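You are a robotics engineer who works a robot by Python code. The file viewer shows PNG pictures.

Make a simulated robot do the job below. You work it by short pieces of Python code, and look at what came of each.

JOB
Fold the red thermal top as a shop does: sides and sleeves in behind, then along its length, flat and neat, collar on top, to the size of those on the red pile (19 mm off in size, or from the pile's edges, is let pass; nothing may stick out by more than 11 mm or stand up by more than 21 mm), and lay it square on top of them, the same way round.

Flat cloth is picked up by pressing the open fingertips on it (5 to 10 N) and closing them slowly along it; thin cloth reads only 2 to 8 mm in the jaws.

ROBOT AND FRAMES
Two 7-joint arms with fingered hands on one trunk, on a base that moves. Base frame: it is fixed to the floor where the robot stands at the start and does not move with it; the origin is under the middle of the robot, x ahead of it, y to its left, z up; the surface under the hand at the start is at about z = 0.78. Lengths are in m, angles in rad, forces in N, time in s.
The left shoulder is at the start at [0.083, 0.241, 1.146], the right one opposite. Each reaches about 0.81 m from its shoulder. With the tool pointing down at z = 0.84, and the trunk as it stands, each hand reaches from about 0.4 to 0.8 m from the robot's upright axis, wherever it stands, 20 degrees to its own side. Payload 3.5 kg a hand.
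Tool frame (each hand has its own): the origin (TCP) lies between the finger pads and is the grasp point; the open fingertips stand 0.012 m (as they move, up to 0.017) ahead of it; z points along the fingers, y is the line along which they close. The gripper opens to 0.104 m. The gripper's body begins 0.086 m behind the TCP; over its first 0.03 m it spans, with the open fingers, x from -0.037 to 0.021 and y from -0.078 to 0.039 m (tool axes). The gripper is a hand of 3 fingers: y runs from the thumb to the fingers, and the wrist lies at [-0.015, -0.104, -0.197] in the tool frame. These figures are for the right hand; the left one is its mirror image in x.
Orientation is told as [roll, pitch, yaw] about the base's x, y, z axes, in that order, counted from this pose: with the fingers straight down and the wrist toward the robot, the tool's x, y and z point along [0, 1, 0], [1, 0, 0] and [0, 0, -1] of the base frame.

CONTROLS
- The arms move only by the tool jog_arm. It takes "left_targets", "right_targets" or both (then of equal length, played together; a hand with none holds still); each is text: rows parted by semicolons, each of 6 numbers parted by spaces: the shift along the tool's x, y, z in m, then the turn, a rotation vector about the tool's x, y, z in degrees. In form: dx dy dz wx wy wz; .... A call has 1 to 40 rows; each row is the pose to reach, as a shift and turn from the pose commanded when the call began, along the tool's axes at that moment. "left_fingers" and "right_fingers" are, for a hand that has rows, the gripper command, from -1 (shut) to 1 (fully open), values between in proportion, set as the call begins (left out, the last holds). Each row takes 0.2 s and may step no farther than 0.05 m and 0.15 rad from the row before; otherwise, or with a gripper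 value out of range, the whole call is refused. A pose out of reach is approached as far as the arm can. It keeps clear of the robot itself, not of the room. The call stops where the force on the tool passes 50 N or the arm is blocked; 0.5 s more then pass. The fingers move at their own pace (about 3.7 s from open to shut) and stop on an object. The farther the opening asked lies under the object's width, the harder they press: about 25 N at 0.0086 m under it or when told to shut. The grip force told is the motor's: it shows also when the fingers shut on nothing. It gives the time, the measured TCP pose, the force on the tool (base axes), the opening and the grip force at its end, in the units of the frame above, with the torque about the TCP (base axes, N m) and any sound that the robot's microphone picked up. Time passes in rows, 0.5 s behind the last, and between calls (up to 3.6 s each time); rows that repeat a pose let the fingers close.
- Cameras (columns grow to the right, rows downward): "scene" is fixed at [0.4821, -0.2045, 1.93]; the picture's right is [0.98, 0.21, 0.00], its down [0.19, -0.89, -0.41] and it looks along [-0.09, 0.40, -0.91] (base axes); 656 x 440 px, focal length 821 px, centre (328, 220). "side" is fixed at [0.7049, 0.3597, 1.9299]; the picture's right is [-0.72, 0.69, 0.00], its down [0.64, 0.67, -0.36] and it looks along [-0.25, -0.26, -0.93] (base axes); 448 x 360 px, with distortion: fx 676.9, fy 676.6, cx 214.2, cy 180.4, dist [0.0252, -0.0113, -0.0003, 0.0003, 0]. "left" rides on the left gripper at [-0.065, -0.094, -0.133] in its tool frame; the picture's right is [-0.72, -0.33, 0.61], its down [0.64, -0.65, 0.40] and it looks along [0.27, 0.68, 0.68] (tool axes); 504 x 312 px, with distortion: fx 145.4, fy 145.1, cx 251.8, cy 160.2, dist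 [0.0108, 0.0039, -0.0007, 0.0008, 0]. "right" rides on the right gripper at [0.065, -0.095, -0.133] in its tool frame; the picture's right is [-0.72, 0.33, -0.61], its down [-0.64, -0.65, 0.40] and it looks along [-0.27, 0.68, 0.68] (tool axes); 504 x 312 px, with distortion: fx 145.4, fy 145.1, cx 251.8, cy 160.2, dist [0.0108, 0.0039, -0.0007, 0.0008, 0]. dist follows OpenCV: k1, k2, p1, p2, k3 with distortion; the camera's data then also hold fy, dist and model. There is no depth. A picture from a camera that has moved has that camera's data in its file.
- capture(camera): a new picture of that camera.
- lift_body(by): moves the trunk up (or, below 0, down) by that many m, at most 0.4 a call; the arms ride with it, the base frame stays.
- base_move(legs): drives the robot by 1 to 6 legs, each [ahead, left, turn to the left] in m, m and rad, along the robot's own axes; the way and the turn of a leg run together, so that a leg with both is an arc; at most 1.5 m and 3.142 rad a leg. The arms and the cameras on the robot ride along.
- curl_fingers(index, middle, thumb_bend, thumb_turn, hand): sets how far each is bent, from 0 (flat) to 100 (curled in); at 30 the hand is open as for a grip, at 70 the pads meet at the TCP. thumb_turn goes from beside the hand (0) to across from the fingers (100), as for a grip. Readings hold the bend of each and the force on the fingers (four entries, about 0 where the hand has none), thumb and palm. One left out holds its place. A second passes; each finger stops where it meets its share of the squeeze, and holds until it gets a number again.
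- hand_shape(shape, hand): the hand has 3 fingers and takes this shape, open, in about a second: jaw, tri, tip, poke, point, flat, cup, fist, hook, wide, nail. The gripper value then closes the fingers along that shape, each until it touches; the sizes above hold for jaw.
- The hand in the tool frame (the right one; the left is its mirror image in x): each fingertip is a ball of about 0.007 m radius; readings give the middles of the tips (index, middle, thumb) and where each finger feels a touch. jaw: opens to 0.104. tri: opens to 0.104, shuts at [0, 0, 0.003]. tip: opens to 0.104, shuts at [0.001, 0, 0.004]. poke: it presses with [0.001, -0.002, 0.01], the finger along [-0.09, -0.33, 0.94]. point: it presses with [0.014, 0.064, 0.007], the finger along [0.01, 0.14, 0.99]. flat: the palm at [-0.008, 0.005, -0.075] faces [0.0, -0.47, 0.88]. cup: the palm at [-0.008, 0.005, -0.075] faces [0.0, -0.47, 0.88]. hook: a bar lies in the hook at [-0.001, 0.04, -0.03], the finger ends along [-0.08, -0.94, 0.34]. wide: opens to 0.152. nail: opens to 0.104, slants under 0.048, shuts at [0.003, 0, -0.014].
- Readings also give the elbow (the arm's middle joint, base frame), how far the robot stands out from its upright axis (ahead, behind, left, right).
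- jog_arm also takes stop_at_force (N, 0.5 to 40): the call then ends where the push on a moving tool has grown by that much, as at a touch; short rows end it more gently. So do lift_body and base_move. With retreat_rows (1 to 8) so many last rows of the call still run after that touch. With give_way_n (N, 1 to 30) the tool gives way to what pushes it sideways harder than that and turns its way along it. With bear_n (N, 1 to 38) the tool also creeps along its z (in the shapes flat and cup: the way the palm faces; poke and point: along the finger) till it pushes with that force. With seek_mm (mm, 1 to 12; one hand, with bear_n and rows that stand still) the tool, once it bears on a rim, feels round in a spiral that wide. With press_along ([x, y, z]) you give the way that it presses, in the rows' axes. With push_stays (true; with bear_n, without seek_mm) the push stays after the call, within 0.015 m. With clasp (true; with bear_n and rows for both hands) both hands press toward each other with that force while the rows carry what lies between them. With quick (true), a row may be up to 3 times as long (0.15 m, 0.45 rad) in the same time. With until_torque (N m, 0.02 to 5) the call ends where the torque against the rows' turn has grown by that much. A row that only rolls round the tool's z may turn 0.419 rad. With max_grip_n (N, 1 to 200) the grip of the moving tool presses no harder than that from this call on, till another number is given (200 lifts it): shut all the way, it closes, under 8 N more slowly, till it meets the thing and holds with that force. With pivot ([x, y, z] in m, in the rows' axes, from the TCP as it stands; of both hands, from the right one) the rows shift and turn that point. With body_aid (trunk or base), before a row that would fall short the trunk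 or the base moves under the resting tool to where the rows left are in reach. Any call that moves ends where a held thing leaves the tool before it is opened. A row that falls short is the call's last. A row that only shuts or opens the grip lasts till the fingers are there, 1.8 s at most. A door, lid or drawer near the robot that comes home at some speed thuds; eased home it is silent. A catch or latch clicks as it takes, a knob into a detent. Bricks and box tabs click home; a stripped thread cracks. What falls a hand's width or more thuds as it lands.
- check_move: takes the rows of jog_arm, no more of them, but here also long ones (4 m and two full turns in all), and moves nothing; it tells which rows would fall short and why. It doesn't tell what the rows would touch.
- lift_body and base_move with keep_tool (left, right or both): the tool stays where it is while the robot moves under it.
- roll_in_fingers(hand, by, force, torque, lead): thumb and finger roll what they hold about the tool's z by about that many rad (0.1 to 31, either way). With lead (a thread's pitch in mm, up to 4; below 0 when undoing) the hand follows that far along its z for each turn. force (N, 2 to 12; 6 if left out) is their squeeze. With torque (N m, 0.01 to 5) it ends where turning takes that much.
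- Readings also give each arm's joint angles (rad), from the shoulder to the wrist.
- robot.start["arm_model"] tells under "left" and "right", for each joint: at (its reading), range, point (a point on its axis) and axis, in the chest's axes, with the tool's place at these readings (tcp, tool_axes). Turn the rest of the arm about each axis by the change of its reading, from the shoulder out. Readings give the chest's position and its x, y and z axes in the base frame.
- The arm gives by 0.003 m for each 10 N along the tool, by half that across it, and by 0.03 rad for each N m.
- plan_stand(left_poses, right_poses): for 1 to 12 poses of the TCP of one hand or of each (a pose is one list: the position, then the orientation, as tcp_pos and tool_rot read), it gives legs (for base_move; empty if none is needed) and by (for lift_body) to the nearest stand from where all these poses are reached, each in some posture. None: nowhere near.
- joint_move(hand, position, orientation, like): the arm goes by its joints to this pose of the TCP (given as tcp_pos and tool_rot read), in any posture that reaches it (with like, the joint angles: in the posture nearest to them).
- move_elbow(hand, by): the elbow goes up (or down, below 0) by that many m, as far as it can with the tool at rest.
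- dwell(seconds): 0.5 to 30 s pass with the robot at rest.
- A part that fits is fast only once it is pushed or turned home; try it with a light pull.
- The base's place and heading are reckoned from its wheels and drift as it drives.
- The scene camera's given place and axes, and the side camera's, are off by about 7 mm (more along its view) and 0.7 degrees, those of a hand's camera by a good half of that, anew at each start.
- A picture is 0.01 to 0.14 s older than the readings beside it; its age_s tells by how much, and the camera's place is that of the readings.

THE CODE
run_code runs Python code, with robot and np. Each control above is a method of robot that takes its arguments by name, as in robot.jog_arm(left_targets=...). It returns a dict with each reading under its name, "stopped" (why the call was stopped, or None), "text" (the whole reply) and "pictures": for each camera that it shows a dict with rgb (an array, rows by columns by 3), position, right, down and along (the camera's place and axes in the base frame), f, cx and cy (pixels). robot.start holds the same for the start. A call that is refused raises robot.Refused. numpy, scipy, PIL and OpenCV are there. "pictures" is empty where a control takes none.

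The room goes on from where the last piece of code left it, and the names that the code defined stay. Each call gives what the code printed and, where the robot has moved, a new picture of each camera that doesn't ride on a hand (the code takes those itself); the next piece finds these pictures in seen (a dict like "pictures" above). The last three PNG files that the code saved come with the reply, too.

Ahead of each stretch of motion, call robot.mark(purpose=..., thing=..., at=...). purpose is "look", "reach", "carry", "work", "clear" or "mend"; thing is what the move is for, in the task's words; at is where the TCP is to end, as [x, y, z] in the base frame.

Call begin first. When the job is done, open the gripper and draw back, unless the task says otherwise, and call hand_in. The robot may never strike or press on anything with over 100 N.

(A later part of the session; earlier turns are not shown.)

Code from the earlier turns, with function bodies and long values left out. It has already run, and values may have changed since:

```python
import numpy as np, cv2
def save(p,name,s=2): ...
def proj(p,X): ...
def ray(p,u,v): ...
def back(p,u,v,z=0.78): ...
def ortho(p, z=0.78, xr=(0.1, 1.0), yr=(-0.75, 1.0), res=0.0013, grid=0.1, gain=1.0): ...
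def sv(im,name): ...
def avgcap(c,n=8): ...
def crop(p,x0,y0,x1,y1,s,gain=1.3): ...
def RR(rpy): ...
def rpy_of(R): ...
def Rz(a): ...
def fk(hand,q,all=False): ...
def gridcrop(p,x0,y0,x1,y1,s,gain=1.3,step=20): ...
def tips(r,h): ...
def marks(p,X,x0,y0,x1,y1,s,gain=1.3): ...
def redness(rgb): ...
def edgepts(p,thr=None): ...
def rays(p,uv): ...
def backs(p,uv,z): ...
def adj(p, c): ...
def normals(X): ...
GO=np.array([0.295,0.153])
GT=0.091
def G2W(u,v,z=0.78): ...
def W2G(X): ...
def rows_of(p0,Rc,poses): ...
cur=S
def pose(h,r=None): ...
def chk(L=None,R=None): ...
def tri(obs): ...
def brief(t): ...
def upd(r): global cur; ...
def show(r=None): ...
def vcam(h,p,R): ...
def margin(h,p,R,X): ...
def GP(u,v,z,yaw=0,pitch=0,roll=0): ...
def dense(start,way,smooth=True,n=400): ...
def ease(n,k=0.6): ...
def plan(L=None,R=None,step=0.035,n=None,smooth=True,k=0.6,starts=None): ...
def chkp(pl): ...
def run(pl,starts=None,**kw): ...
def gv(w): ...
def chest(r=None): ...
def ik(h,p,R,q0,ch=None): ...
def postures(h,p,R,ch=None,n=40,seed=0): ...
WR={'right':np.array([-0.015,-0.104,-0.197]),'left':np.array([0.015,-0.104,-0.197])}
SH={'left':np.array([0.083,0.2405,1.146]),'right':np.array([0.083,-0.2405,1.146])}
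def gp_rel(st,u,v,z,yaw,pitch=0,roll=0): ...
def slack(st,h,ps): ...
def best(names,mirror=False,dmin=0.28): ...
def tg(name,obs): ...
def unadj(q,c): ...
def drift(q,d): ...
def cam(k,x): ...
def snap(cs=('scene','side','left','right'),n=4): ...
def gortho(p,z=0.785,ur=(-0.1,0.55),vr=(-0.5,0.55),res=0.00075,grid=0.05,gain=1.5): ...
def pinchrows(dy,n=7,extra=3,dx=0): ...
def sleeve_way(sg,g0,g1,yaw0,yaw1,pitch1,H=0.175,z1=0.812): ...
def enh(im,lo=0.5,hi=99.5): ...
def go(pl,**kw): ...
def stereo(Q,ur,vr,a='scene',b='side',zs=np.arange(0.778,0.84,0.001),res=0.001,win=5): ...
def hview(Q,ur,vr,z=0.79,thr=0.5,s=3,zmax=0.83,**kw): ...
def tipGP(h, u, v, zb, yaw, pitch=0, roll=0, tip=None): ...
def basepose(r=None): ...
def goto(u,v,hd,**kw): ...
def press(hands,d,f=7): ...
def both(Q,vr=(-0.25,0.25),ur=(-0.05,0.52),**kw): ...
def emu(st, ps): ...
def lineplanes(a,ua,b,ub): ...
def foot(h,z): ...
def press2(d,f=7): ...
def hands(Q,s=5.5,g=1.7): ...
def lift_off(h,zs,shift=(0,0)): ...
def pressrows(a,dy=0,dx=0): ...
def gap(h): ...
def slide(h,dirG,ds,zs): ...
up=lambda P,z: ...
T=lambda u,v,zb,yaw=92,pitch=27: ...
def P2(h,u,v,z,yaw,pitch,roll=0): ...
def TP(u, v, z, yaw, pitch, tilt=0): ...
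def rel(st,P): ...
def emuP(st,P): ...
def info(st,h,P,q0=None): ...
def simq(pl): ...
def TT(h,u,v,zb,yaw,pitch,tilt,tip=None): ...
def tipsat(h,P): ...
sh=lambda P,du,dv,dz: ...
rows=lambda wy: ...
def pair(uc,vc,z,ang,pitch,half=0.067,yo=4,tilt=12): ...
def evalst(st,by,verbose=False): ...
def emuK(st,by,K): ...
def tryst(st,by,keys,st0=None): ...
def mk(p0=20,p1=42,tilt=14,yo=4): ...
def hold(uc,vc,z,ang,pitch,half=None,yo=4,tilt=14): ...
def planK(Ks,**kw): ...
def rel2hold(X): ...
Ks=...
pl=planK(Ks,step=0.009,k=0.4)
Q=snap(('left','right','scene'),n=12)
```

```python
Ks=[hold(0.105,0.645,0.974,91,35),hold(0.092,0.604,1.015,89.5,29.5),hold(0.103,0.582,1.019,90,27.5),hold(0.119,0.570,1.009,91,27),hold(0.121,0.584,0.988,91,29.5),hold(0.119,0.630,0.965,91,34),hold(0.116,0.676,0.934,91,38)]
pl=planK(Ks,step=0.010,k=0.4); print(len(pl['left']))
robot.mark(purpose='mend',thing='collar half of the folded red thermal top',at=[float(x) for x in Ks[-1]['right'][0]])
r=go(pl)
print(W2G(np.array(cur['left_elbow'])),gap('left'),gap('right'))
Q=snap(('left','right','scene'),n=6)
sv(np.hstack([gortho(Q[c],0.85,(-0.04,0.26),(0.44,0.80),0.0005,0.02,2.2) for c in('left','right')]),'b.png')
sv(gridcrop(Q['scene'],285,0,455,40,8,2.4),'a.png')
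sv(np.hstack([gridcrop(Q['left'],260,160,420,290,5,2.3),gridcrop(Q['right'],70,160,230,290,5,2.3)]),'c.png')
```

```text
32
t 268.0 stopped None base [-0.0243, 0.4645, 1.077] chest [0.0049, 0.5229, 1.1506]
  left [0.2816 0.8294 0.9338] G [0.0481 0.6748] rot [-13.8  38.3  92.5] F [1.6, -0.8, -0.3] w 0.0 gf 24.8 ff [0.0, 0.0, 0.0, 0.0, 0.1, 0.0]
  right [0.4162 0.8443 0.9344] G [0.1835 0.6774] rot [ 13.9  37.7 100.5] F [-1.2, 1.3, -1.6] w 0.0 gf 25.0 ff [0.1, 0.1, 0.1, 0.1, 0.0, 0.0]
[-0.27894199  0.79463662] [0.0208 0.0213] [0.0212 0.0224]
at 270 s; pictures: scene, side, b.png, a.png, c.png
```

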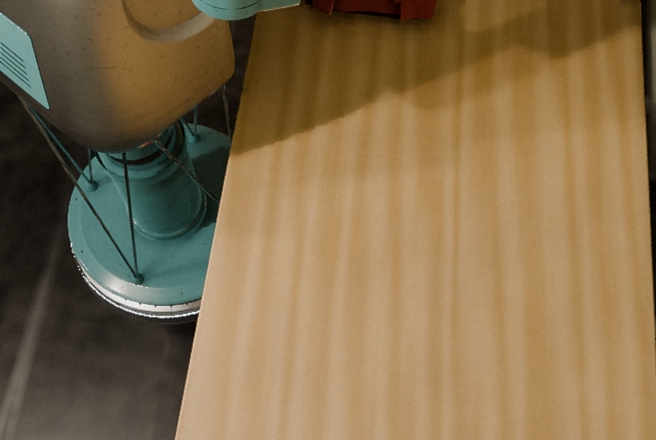

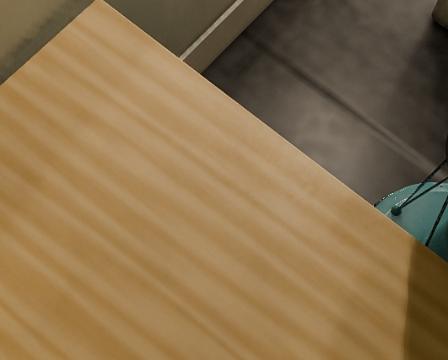

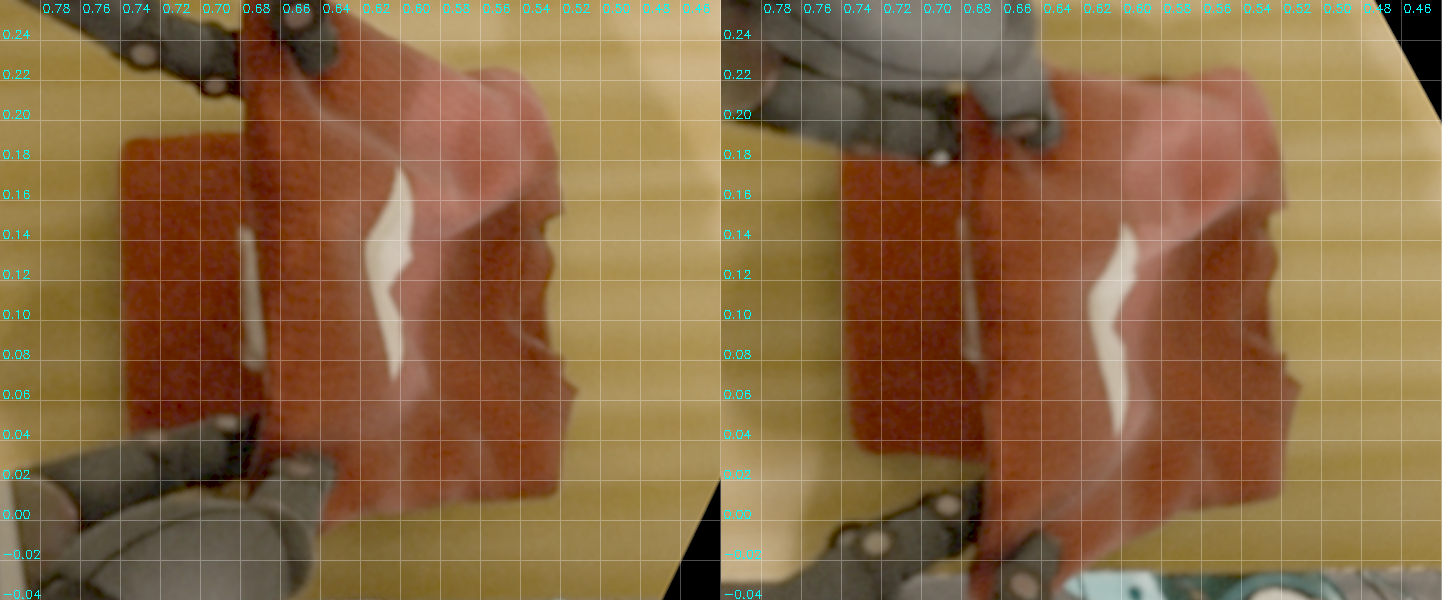

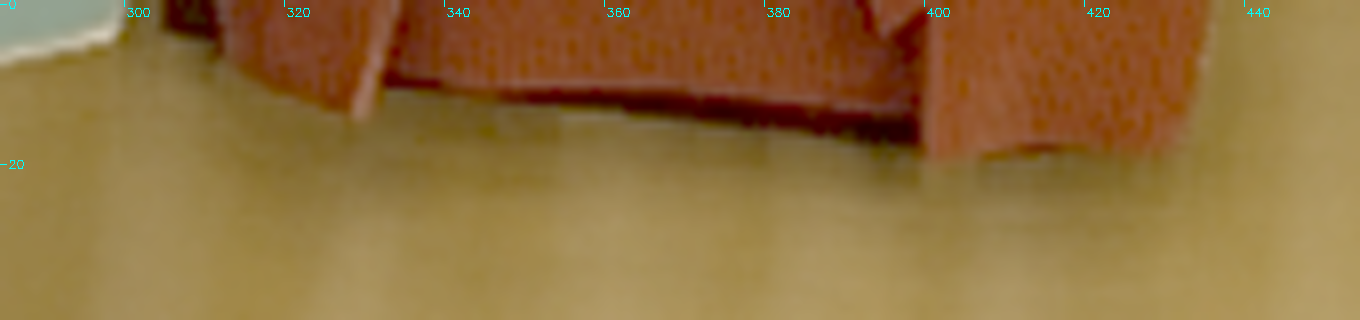

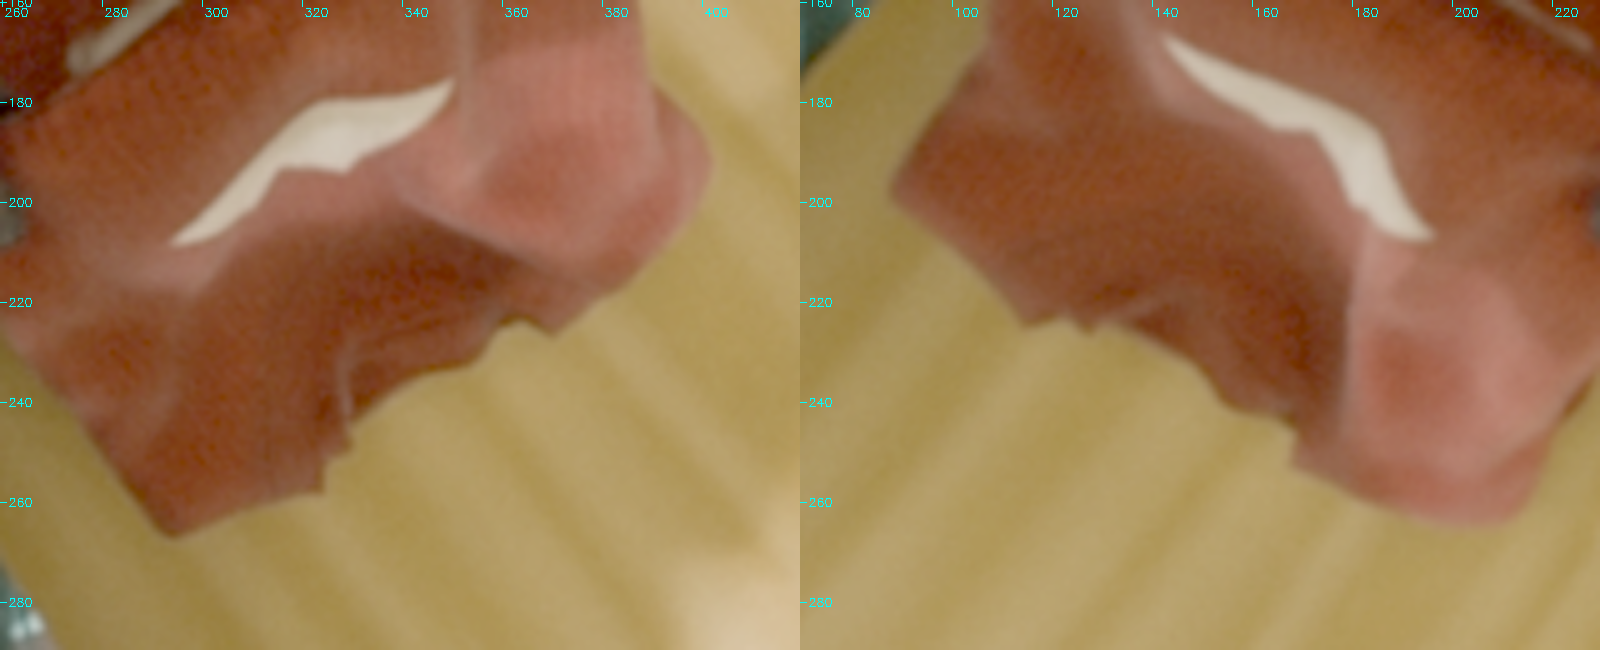

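```python
Ks=[hold(0.113,0.697,0.932,88.0,39),hold(0.1115,0.712,0.902,88.5,41.5),hold(0.111,0.721,0.866,90.5,44)]
pl=planK(Ks,step=0.007,k=0.5); print(len(pl['left']))
robot.mark(purpose='carry',thing='folded red thermal top',at=[float(x) for x in Ks[-1]['right'][0]])
r=go(pl)
print(W2G(np.array(cur['left_elbow'])),gap('left'),gap('right'))
Q=snap(('left','right','scene'),n=6)
sv(np.hstack([gortho(Q[c],0.85,(-0.04,0.26),(0.46,0.80),0.00045,0.02,2.2) for c in('left','right')]),'b.png')
sv(gridcrop(Q['scene'],285,0,455,40,8,2.4),'a.png')
sv(np.hstack([gridcrop(Q['left'],220,90,450,312,3.3,2.0),gridcrop(Q['right'],54,90,284,312,3.3,2.0)]),'c.png')
```

```text
14
t 273.4 stopped None base [-0.0243, 0.4645, 1.077] chest [0.0048, 0.5229, 1.1504]
  left [0.2726 0.8749 0.8663] G [0.0433 0.7209] rot [-14.2  44.2  91.6] F [1.4, 0.0, 0.6] w 0.0 gf 24.4 ff [0.0, 0.0, 0.1, 0.0, 0.1, 0.0]
  right [0.4077 0.8873 0.8657] G [0.179 0.721] rot [13.9 44.3 99.8] F [-1.6, 1.6, -0.6] w 0.0 gf 25.0 ff [0.1, 0.1, 0.1, 0.1, 0.0, 0.0]
[-0.29233882  0.80188404] [0.0198 0.0214] [0.021  0.0211]
at 274 s; pictures: scene, side, b.png, a.png, c.png
```

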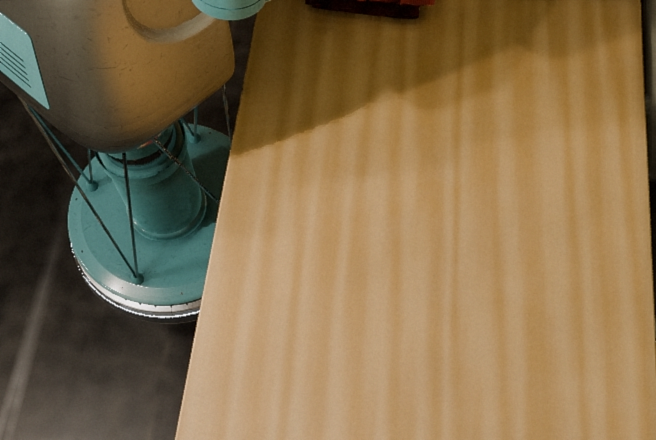

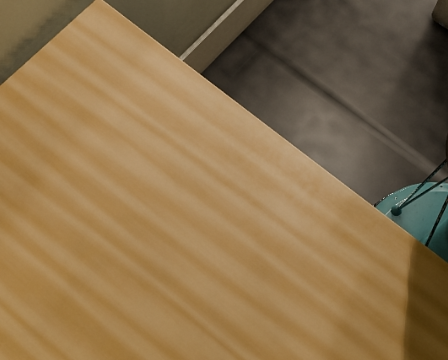

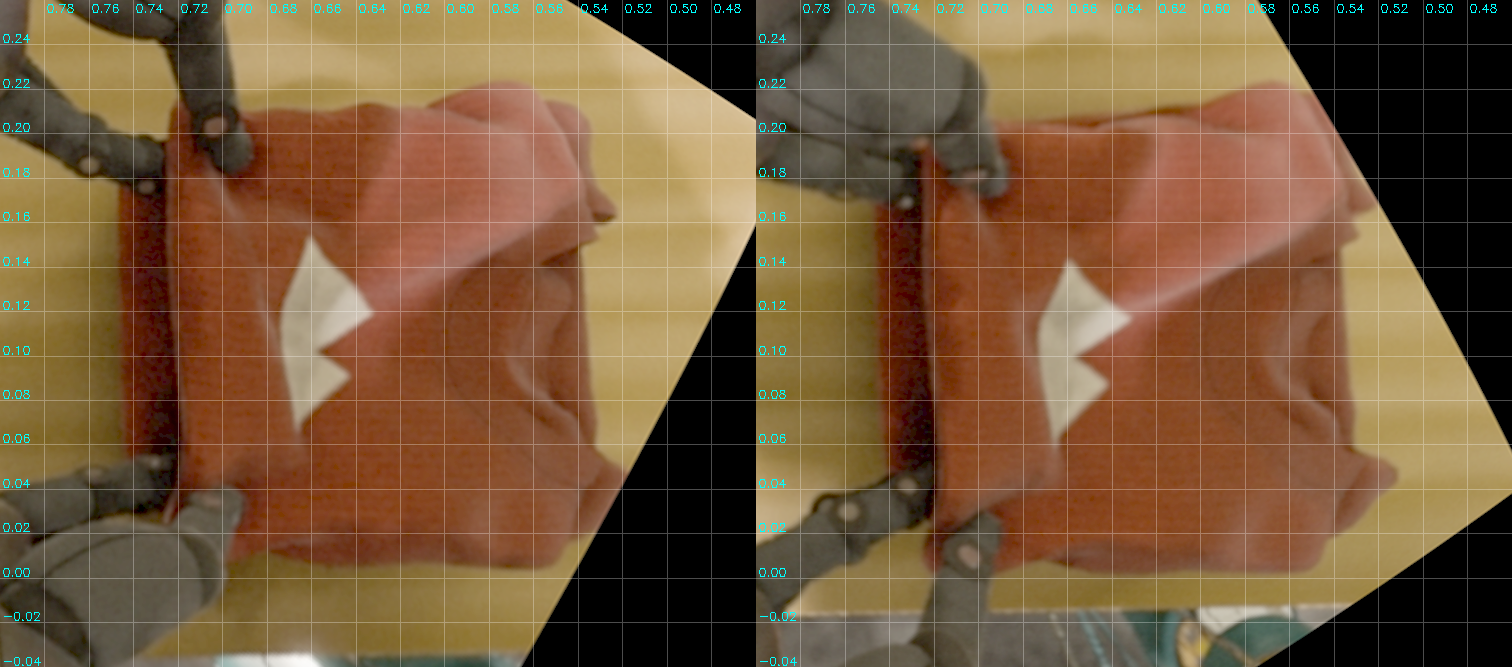

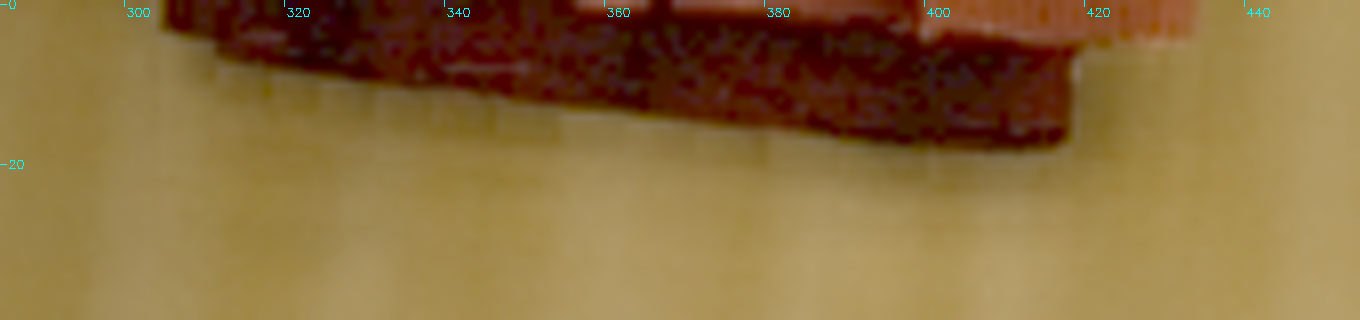

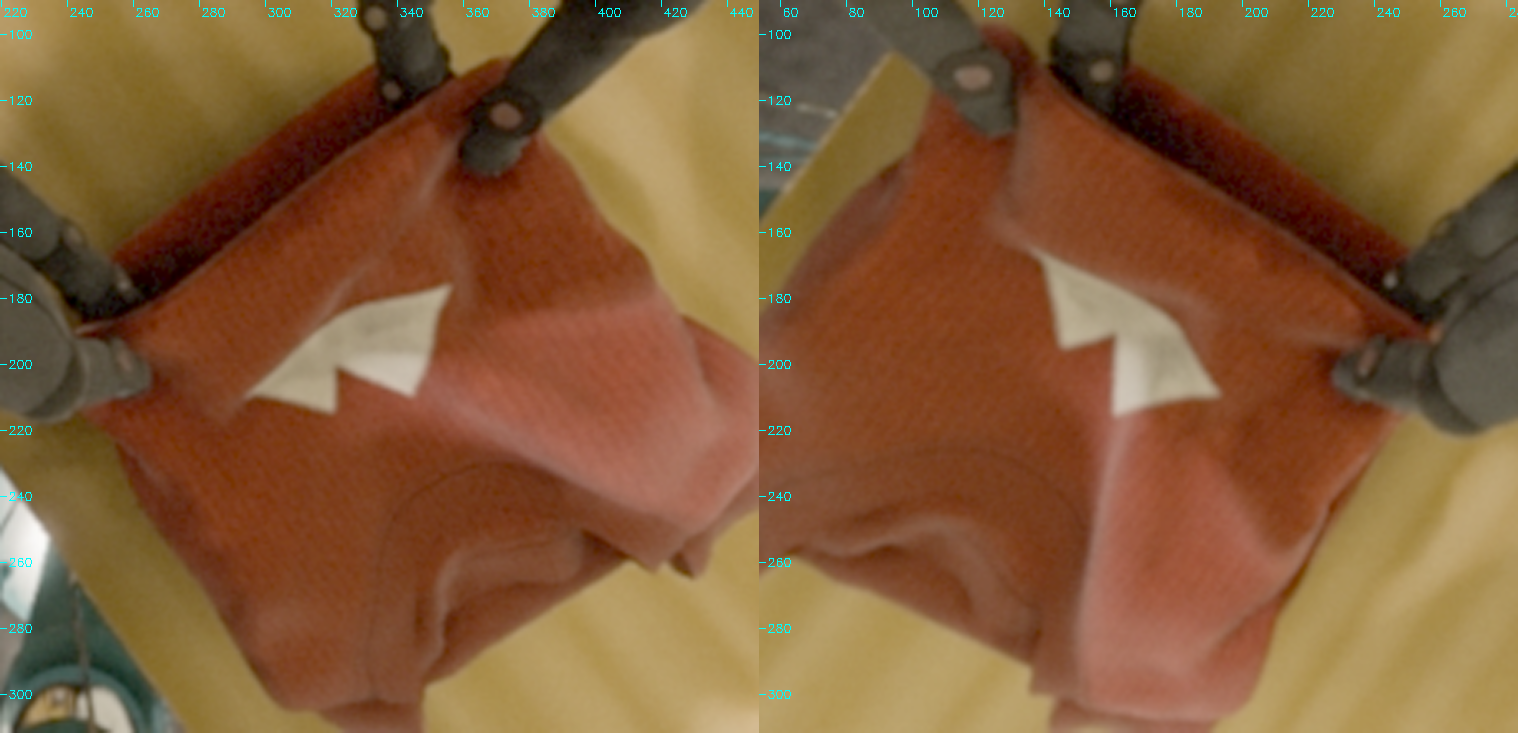

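```python
seq=[(0.721,0.866,44),(0.722,0.866,44),(0.724,0.866,43.5),(0.729,0.866,42),(0.736,0.866,40),(0.744,0.867,37.5),(0.751,0.870,35),(0.756,0.878,33),(0.757,0.892,31),(0.752,0.912,30),(0.742,0.932,29),(0.728,0.948,28),(0.715,0.958,27),(0.706,0.963,26.5)]
Ks=[hold(0.111,v,z,90.5,p) for v,z,p in seq]
pl={h:[k[h] for k in Ks] for h in('left','right')}
robot.mark(purpose='clear',thing='fold edge of the folded red thermal top',at=[float(x) for x in Ks[-1]['right'][0]])
r=go(pl,left_fingers=gv(0.032),right_fingers=gv(0.032))
print(W2G(np.array(cur['left_elbow'])))
Q=snap(('left','right','scene'),n=8)
sv(np.hstack([gortho(Q[c],0.85,(-0.04,0.26),(0.46,0.80),0.00045,0.02,2.2) for c in('left','right')]),'b.png')
sv(gridcrop(Q['scene'],285,0,455,40,8,2.4),'a.png')
sv(np.hstack([gridcrop(Q['left'],220,110,420,300,3.8,2.0),gridcrop(Q['right'],84,110,284,300,3.8,2.0)]),'c.png')
```

```text
t 277.3 stopped None base [-0.0243, 0.4645, 1.077] chest [0.0049, 0.5228, 1.1506]
  left [0.2736 0.8585 0.9624] G [0.0428 0.7045] rot [-13.6  26.6  92. ] F [0.6, -0.4, 0.0] w 0.0307 gf 0.1 ff [0.1, 0.1, 0.0, 0.0, 0.1, 0.0]
  right [0.4092 0.8735 0.9626] G [0.1792 0.7071] rot [13.8 26.6 99.5] F [-0.6, 1.6, -2.3] w 0.0335 gf 0.0 ff [0.1, 0.0, 0.0, 0.0, 0.0, 0.1]
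[-0.28211133  0.79291752]
at 277 s; pictures: scene, side, b.png, a.png, c.png
```

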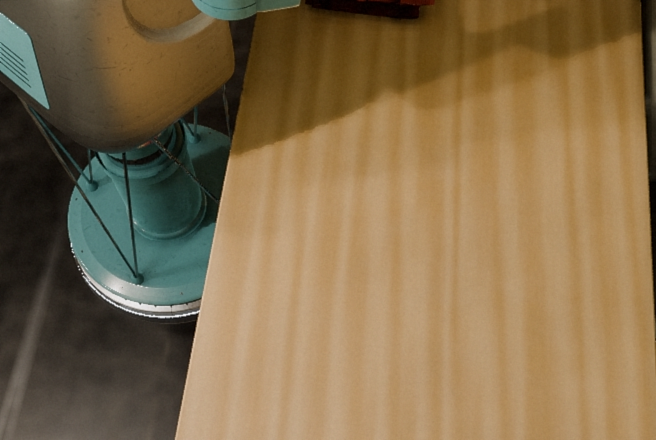

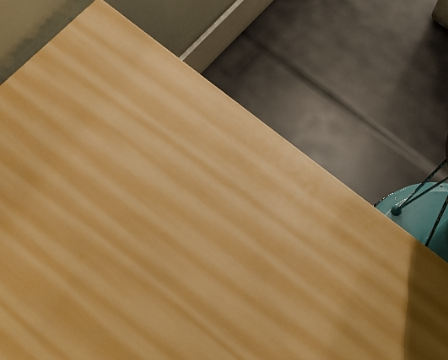

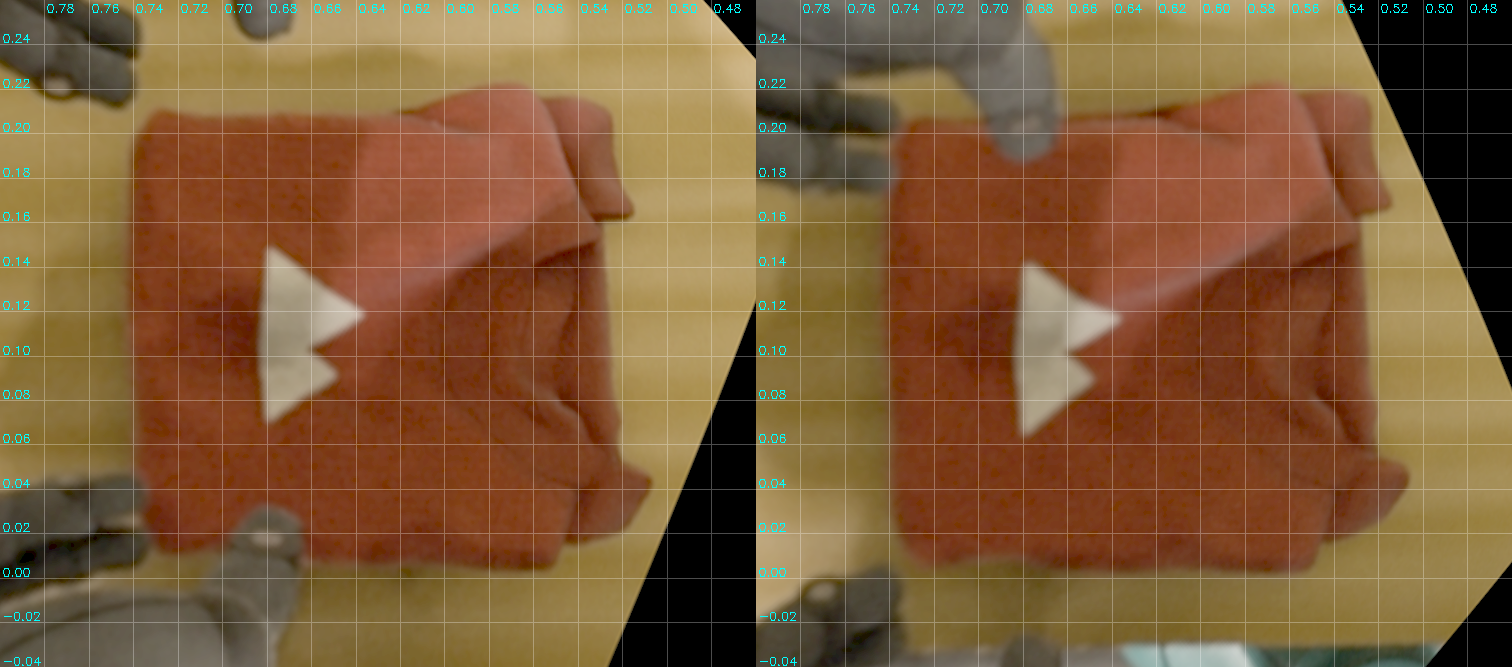

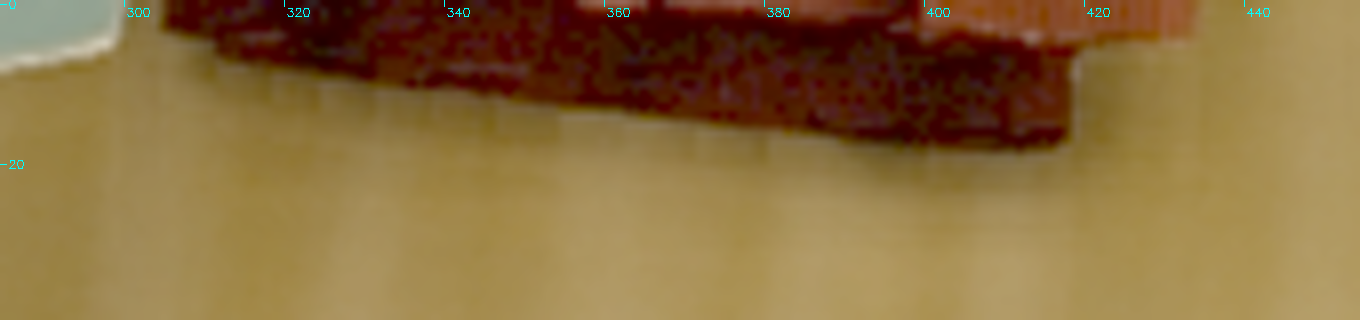

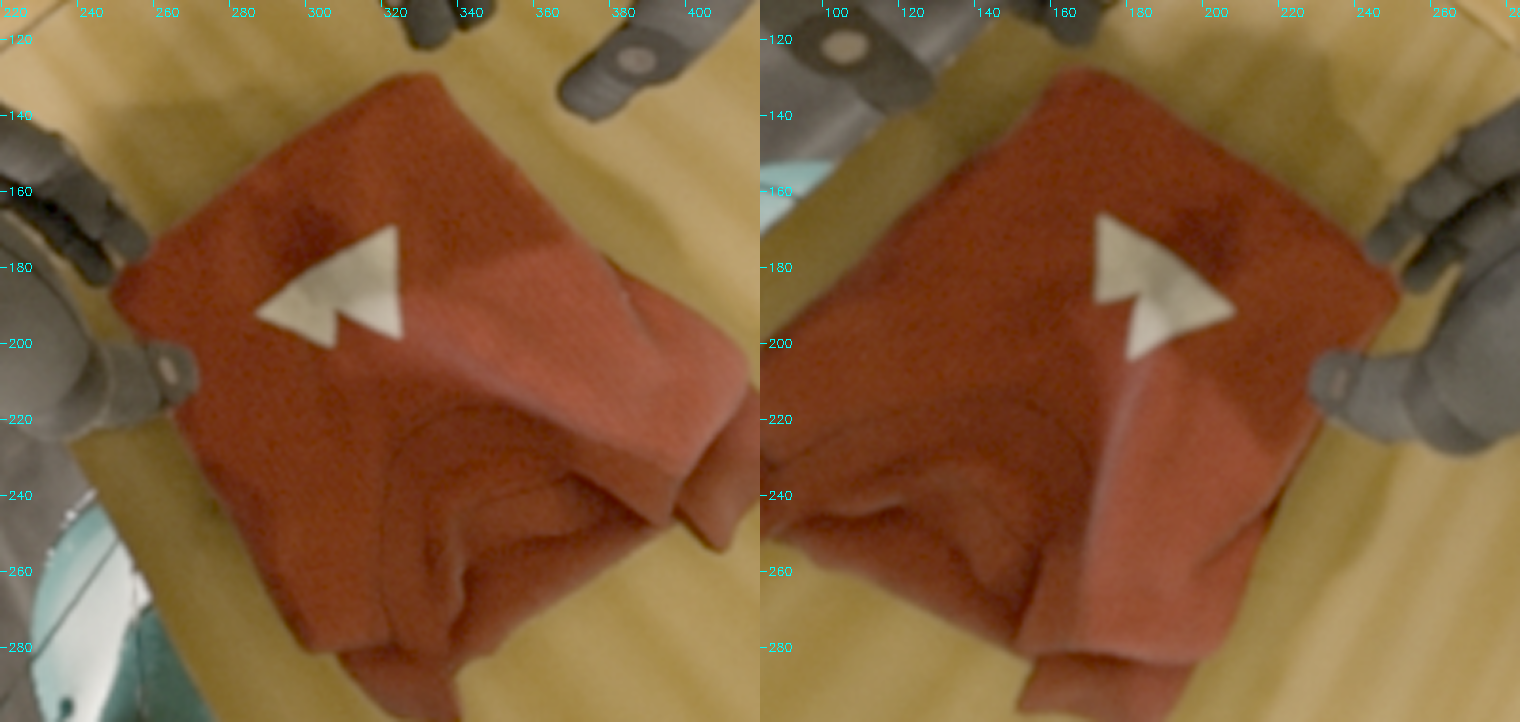

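```python
def sp(ul,vl,zl,ur,vr,zr,pitch,yo=5,tilt=6,ang=90): return {'left':TP(ul,vl,zl,ang-yo,pitch,-tilt),'right':TP(ur,vr,zr,ang+yo,pitch,tilt)}
b=basepose(); s0=(*W2G(b[:2]),np.degrees(b[2]-GT))
for st in((-0.30,0.02,52),(-0.29,0.04,57),(-0.29,0.0,60),(-0.29,0.08,48)):
    Ks=[sp(0.04,0.43,0.95,0.19,0.43,0.95,0),sp(0.03,0.47,0.90,0.2,0.47,0.90,-38),sp(0.0,0.54,0.86,0.24,0.54,0.86,-38),sp(0.035,0.57,0.86,0.19,0.57,0.86,-42),sp(0.035,0.60,0.96,0.19,0.60,0.96,-30)]
    seq=[emuK(st,0,K) for K in Ks]
    print(st,brief(chk(L=[s['left'] for s in seq],R=[s['right'] for s in seq])))
    print('   ',[ (h,round(np.linalg.norm((lambda p,R:p+R@WR[h])(*rel(st,K[h]))-SH[h]),3)) for K in Ks[1::2] for h in K])
```

```text
(-0.3, 0.02, 52) every row is in reach
    [('left', np.float64(0.446)), ('right', np.float64(0.484)), ('left', np.float64(0.489)), ('right', np.float64(0.566))]
(-0.29, 0.04, 57) every row is in reach
    [('left', np.float64(0.453)), ('right', np.float64(0.445)), ('left', np.float64(0.494)), ('right', np.float64(0.526))]
(-0.29, 0.0, 60) every row is in reach
    [('left', np.float64(0.468)), ('right', np.float64(0.462)), ('left', np.float64(0.517)), ('right', np.float64(0.545))]
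(-0.29, 0.08, 48) every row is in reach
    [('left', np.float64(0.422)), ('right', np.float64(0.453)), ('left', np.float64(0.452)), ('right', np.float64(0.532))]
at 277 s; pictures: scene, side
```

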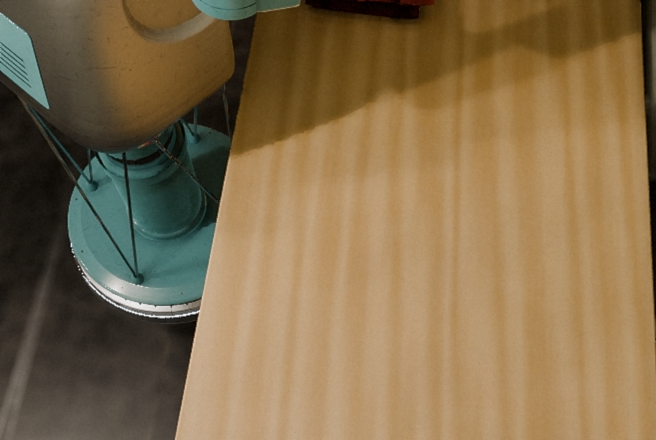

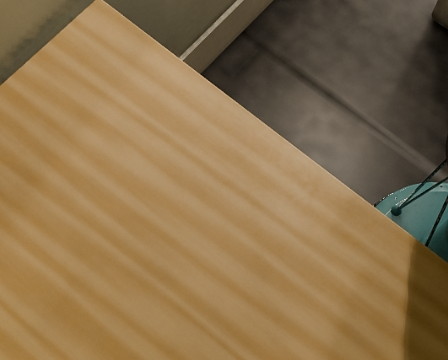

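```python
QT=Q
robot.mark(purpose='mend',thing='hem corners and shoulders of the folded red thermal top',at=[float(x) for x in G2W(0.21,0.50,0.875)])
r=goto(-0.29,0.045,57)
Ks=[sp(0.04,0.435,0.94,0.188,0.435,0.94,-5,tilt=10),sp(0.03,0.475,0.895,0.2,0.475,0.895,-36)]
pl=planK(Ks,step=0.025); print(len(pl['left']))
for h in pl:
    q=np.array(cur[h+'_joint angles']); zs=[]
    for p,R in pl[h]: q,e,pts=ik(h,p,R,q); zs.append(pts[3][2])
    print(h,np.round(zs,2),q.round(2))
r=go(pl)
print(W2G(np.array(cur['left_elbow'])),cur['left_elbow'][2],W2G(np.array(cur['right_elbow'])),cur['right_elbow'][2])
Q=snap(('left','right','scene'),n=10)
sv(np.hstack([gridcrop(Q['left'],230,100,400,250,4.5,2.4),gridcrop(Q['right'],104,100,274,250,4.5,2.4)]),'c.png')
```

```text
t 279.2 stopped None base [0.0061, 0.1692, 1.084] chest [0.0343, 0.2241, 1.1508]
  left [0.3024 0.5605 0.963 ] G [0.0444 0.4051] rot [-13.5  26.4  92.2] F [0.3, -0.9, 0.1] w 0.0307 gf 0.1 ff [0.1, 0.1, 0.0, 0.0, 0.0, 0.0]
  right [0.438  0.5766 0.9638] G [0.1809 0.4089] rot [13.8 26.4 99.6] F [-0.5, 0.8, -1.9] w 0.0335 gf 0.0 ff [0.0, 0.0, 0.1, 0.0, 0.0, 0.1]
base G [-0.287  0.042] 57.0
14
left [1.2  1.2  1.21 1.21 1.21 1.22 1.22 1.22 1.21 1.21 1.2  1.19 1.18 1.18] [ 1.92 -0.35 -2.27  1.57  0.86 -1.77  2.57]
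right [1.12 1.11 1.11 1.1  1.09 1.08 1.07 1.06 1.05 1.04 1.03 1.02 1.01 1.  ] [ 0.93  0.84 -0.89  1.59  1.6  -0.36 -0.47]
t 282.6 stopped None base [0.0061, 0.1692, 1.084] chest [0.0338, 0.2261, 1.1511]
  left [0.2815 0.6302 0.8944] G [0.0299 0.4765] rot [ -6.  -35.7  90. ] F [0.2, 1.0, 0.4] w 0.0307 gf 0.1 ff [0.1, 0.0, 0.1, 0.0, 0.0, 0.0]
  right [0.4509 0.6463 0.8939] G [0.2001 0.4771] rot [  5.7 -35.9 100.5] F [0.8, 0.0, -1.3] w 0.0335 gf 0.1 ff [0.0, 0.0, 0.0, 0.0, 0.0, 0.0]
[-0.22338103  0.44614562] 1.099 [0.22326243 0.00372657] 1.0
at 283 s; pictures: scene, side, c.png
```

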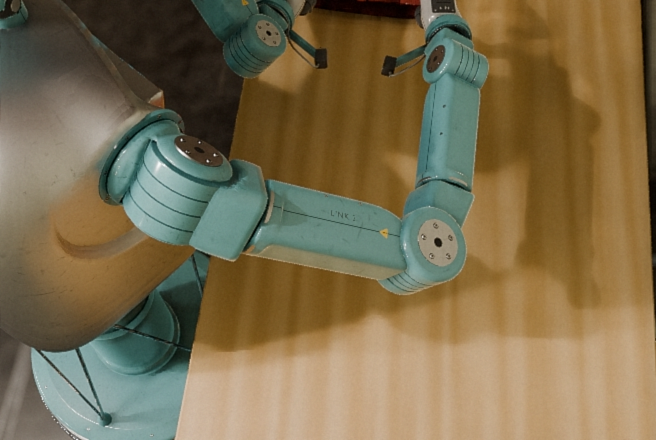

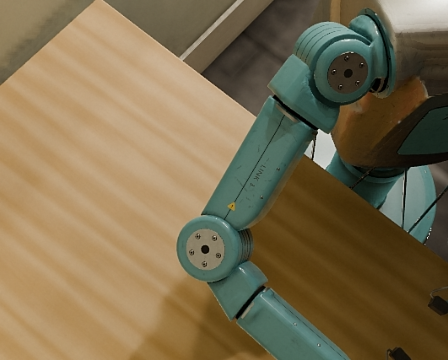

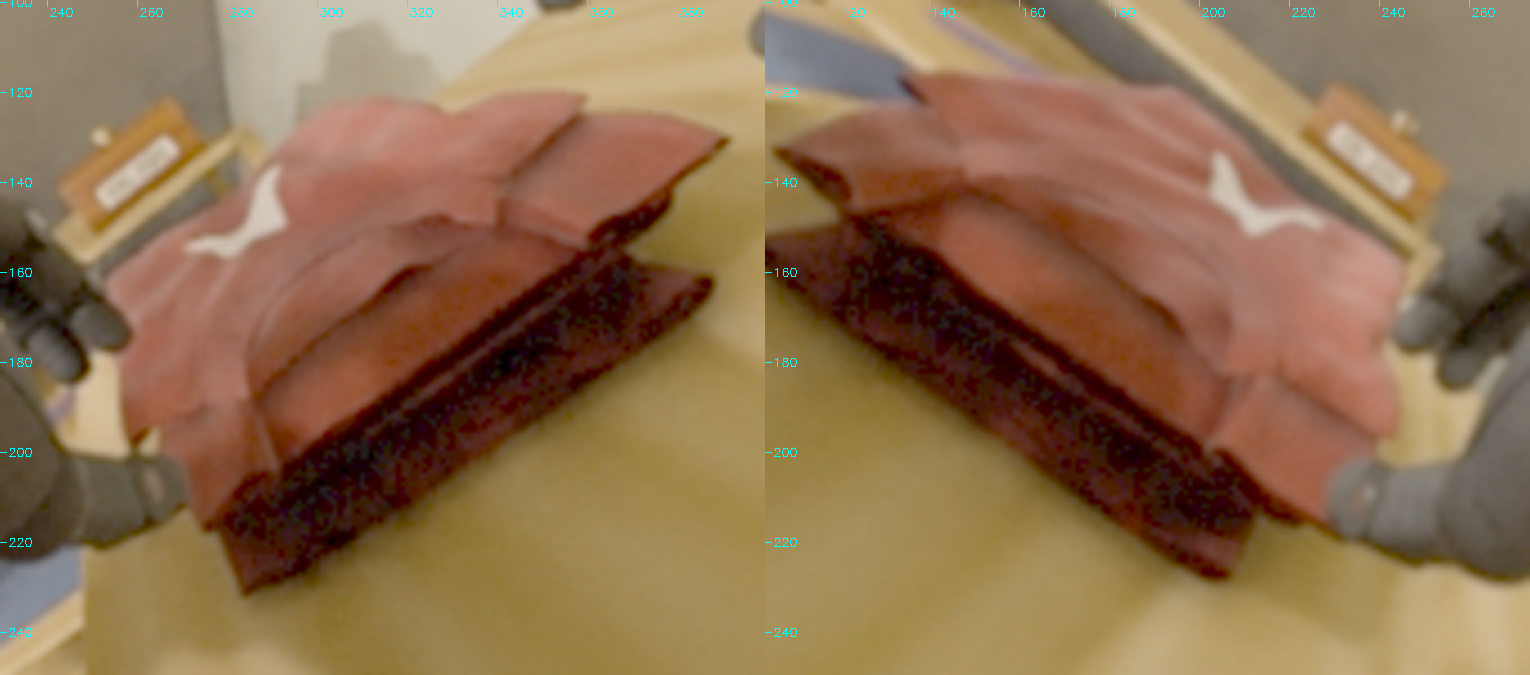

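```python
def front(p,v0,ur=(-0.02,0.25),zr=(0.77,0.90),res=0.0002,gain=2.4,gam=0.8):
    us=np.arange(ur[0],ur[1],res); zs=np.arange(zr[1],zr[0],-res); U,Z=np.meshgrid(us,zs)
    Xg=np.stack([U,np.full_like(U,v0),Z],-1).reshape(-1,3); X=Xg@Rz(GT).T+np.r_[GO,0]
    uv=proj(p,X).reshape(*U.shape,2).astype(np.float32)
    im=cv2.remap(p['rgb'].astype(np.float32),uv[...,0],uv[...,1],cv2.INTER_CUBIC)
    im=(np.clip(im*gain/255,0,1)**gam*255).astype(np.uint8).copy()
    for u in np.arange(np.ceil(ur[0]/0.02)*0.02,ur[1],0.02):
        x=int((u-ur[0])/res); im[:,x]=im[:,x]*0.75+60; cv2.putText(im,f'{u:.2f}',(x+2,12),0,0.42,(0,255,255),1)
    for z in np.arange(np.ceil(zr[0]/0.02)*0.02,zr[1]-1e-6,0.02):
        y=min(len(im)-1,int((zr[1]-z)/res)); im[y]=im[y]*0.75+60; cv2.putText(im,f'{z:.2f}',(2,y-2),0,0.42,(0,255,255),1)
    return im
Q=snap(('left','right','scene'),n=24)
sv(np.vstack([front(Q[c],0.53,gain=1.8) for c in('left','right')]),'a.png')
```

```text
at 283 s; pictures: a.png
```

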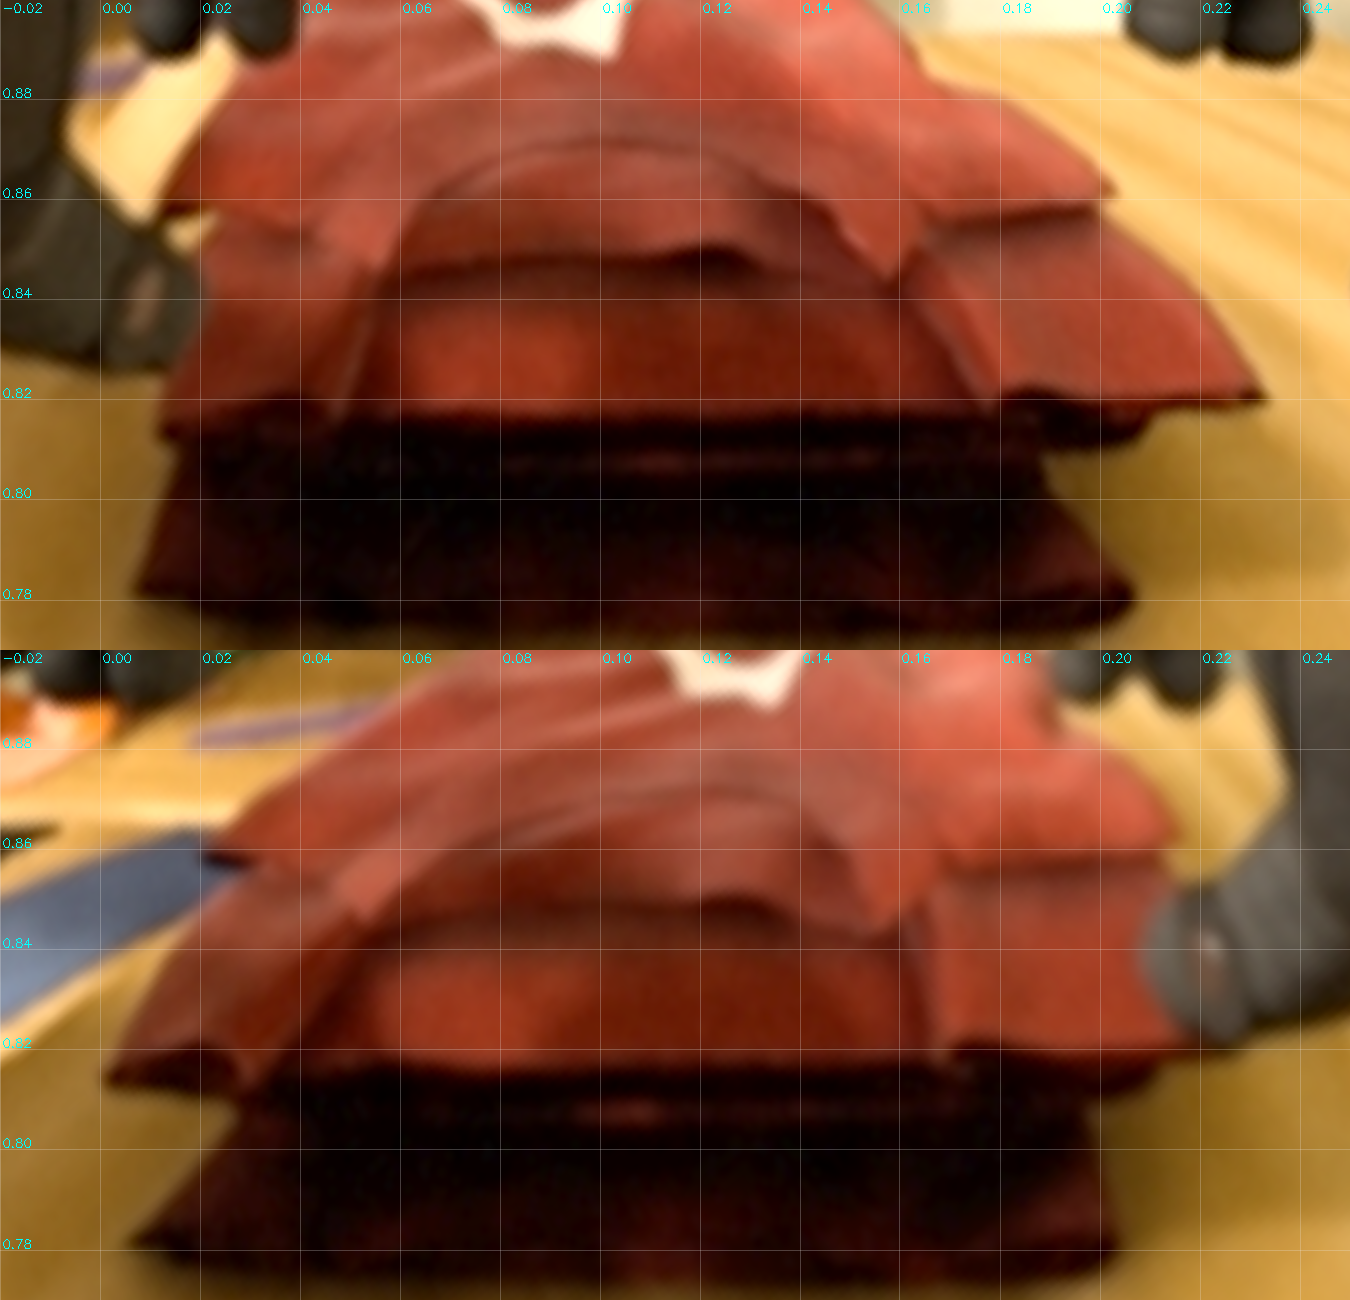

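```python
def fp(c,u,z,v0=0.53,Qq=None): Qq=Qq or Q; return (Qq[c],proj(Qq[c],G2W(u,v0,z)))
def tp(c,u,v,z0=0.85,Qq=None): Qq=Qq or QT; return (Qq[c],proj(Qq[c],G2W(u,v,z0)))
pts={'Rflap in':[fp('left',0.178,0.818),fp('right',0.168,0.816),tp('left',0.163,0.516),tp('right',0.167,0.515)],
'R hem corner':[fp('left',0.233,0.820),tp('left',0.213,0.526),tp('right',0.218,0.525)],
'Lflap in':[fp('left',0.046,0.815),fp('right',0.029,0.812),tp('left',0.044,0.508),tp('right',0.046,0.506)],
'L hem corner':[fp('left',0.012,0.813),fp('right',0.001,0.814),tp('left',0.018,0.524),tp('right',0.02,0.526)],
'tip L':[fp('left',0.054,0.846),fp('right',0.053,0.846)],
'tip R':[fp('left',0.158,0.843),fp('right',0.156,0.843),tp('left',0.153,0.531),tp('right',0.152,0.529)],
'shoulder L':[fp('left',0.012,0.857),fp('right',0.021,0.858),tp('left',0.004,0.553),tp('right',0.004,0.552)],
'shoulder R':[fp('left',0.203,0.861),fp('right',0.215,0.861),tp('left',0.221,0.565),tp('right',0.221,0.563)],
'pile L':[fp('left',0.007,0.781),fp('right',0.006,0.781)],'pile R':[fp('left',0.207,0.78),fp('right',0.203,0.779)]}
for k,o in pts.items():
    X,e=tri(o); s=f'{k}: all {W2G(X).round(3)} {X[2]:.3f} res {np.abs(e).max():.1f}'
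    if len(o)==4: X2,_=tri(o[:2]); s+=f' | front {W2G(X2).round(3)} {X2[2]:.3f}'
    print(s)
print([(W2G(Q[c]['position']).round(3),Q[c]['position'][2].round(3)) for c in('left','right')])
sv(hview({'l':QT['left'],'r':QT['right']},(-0.02,0.24),(0.49,0.77),z=0.85,a='l',b='r',zs=np.arange(0.79,0.91,0.002),zmax=0.90,win=6,thr=0.4),'a.png')
```

```text
Rflap in: all [0.167 0.505] 0.833 res 1.5 | front [0.168 0.509] 0.830
R hem corner: all [0.222 0.515] 0.830 res 0.9
Lflap in: all [0.045 0.499] 0.835 res 4.9 | front [0.049 0.499] 0.833
L hem corner: all [0.013 0.512] 0.826 res 2.8 | front [0.017 0.509] 0.827
tip L: all [0.054 0.528] 0.847 res 0.0
tip R: all [0.155 0.527] 0.845 res 2.0 | front [0.156 0.526] 0.845
shoulder L: all [0.005 0.552] 0.848 res 1.8 | front [0.007 0.551] 0.848
shoulder R: all [0.223 0.563] 0.847 res 0.8 | front [0.222 0.561] 0.848
pile L: all [0.008 0.528] 0.783 res 0.0
pile R: all [0.201 0.521] 0.787 res 0.2
[(array([0.067, 0.311]), np.float64(0.953)), (array([0.165, 0.318]), np.float64(0.952))]
at 283 s; pictures: a.png
```

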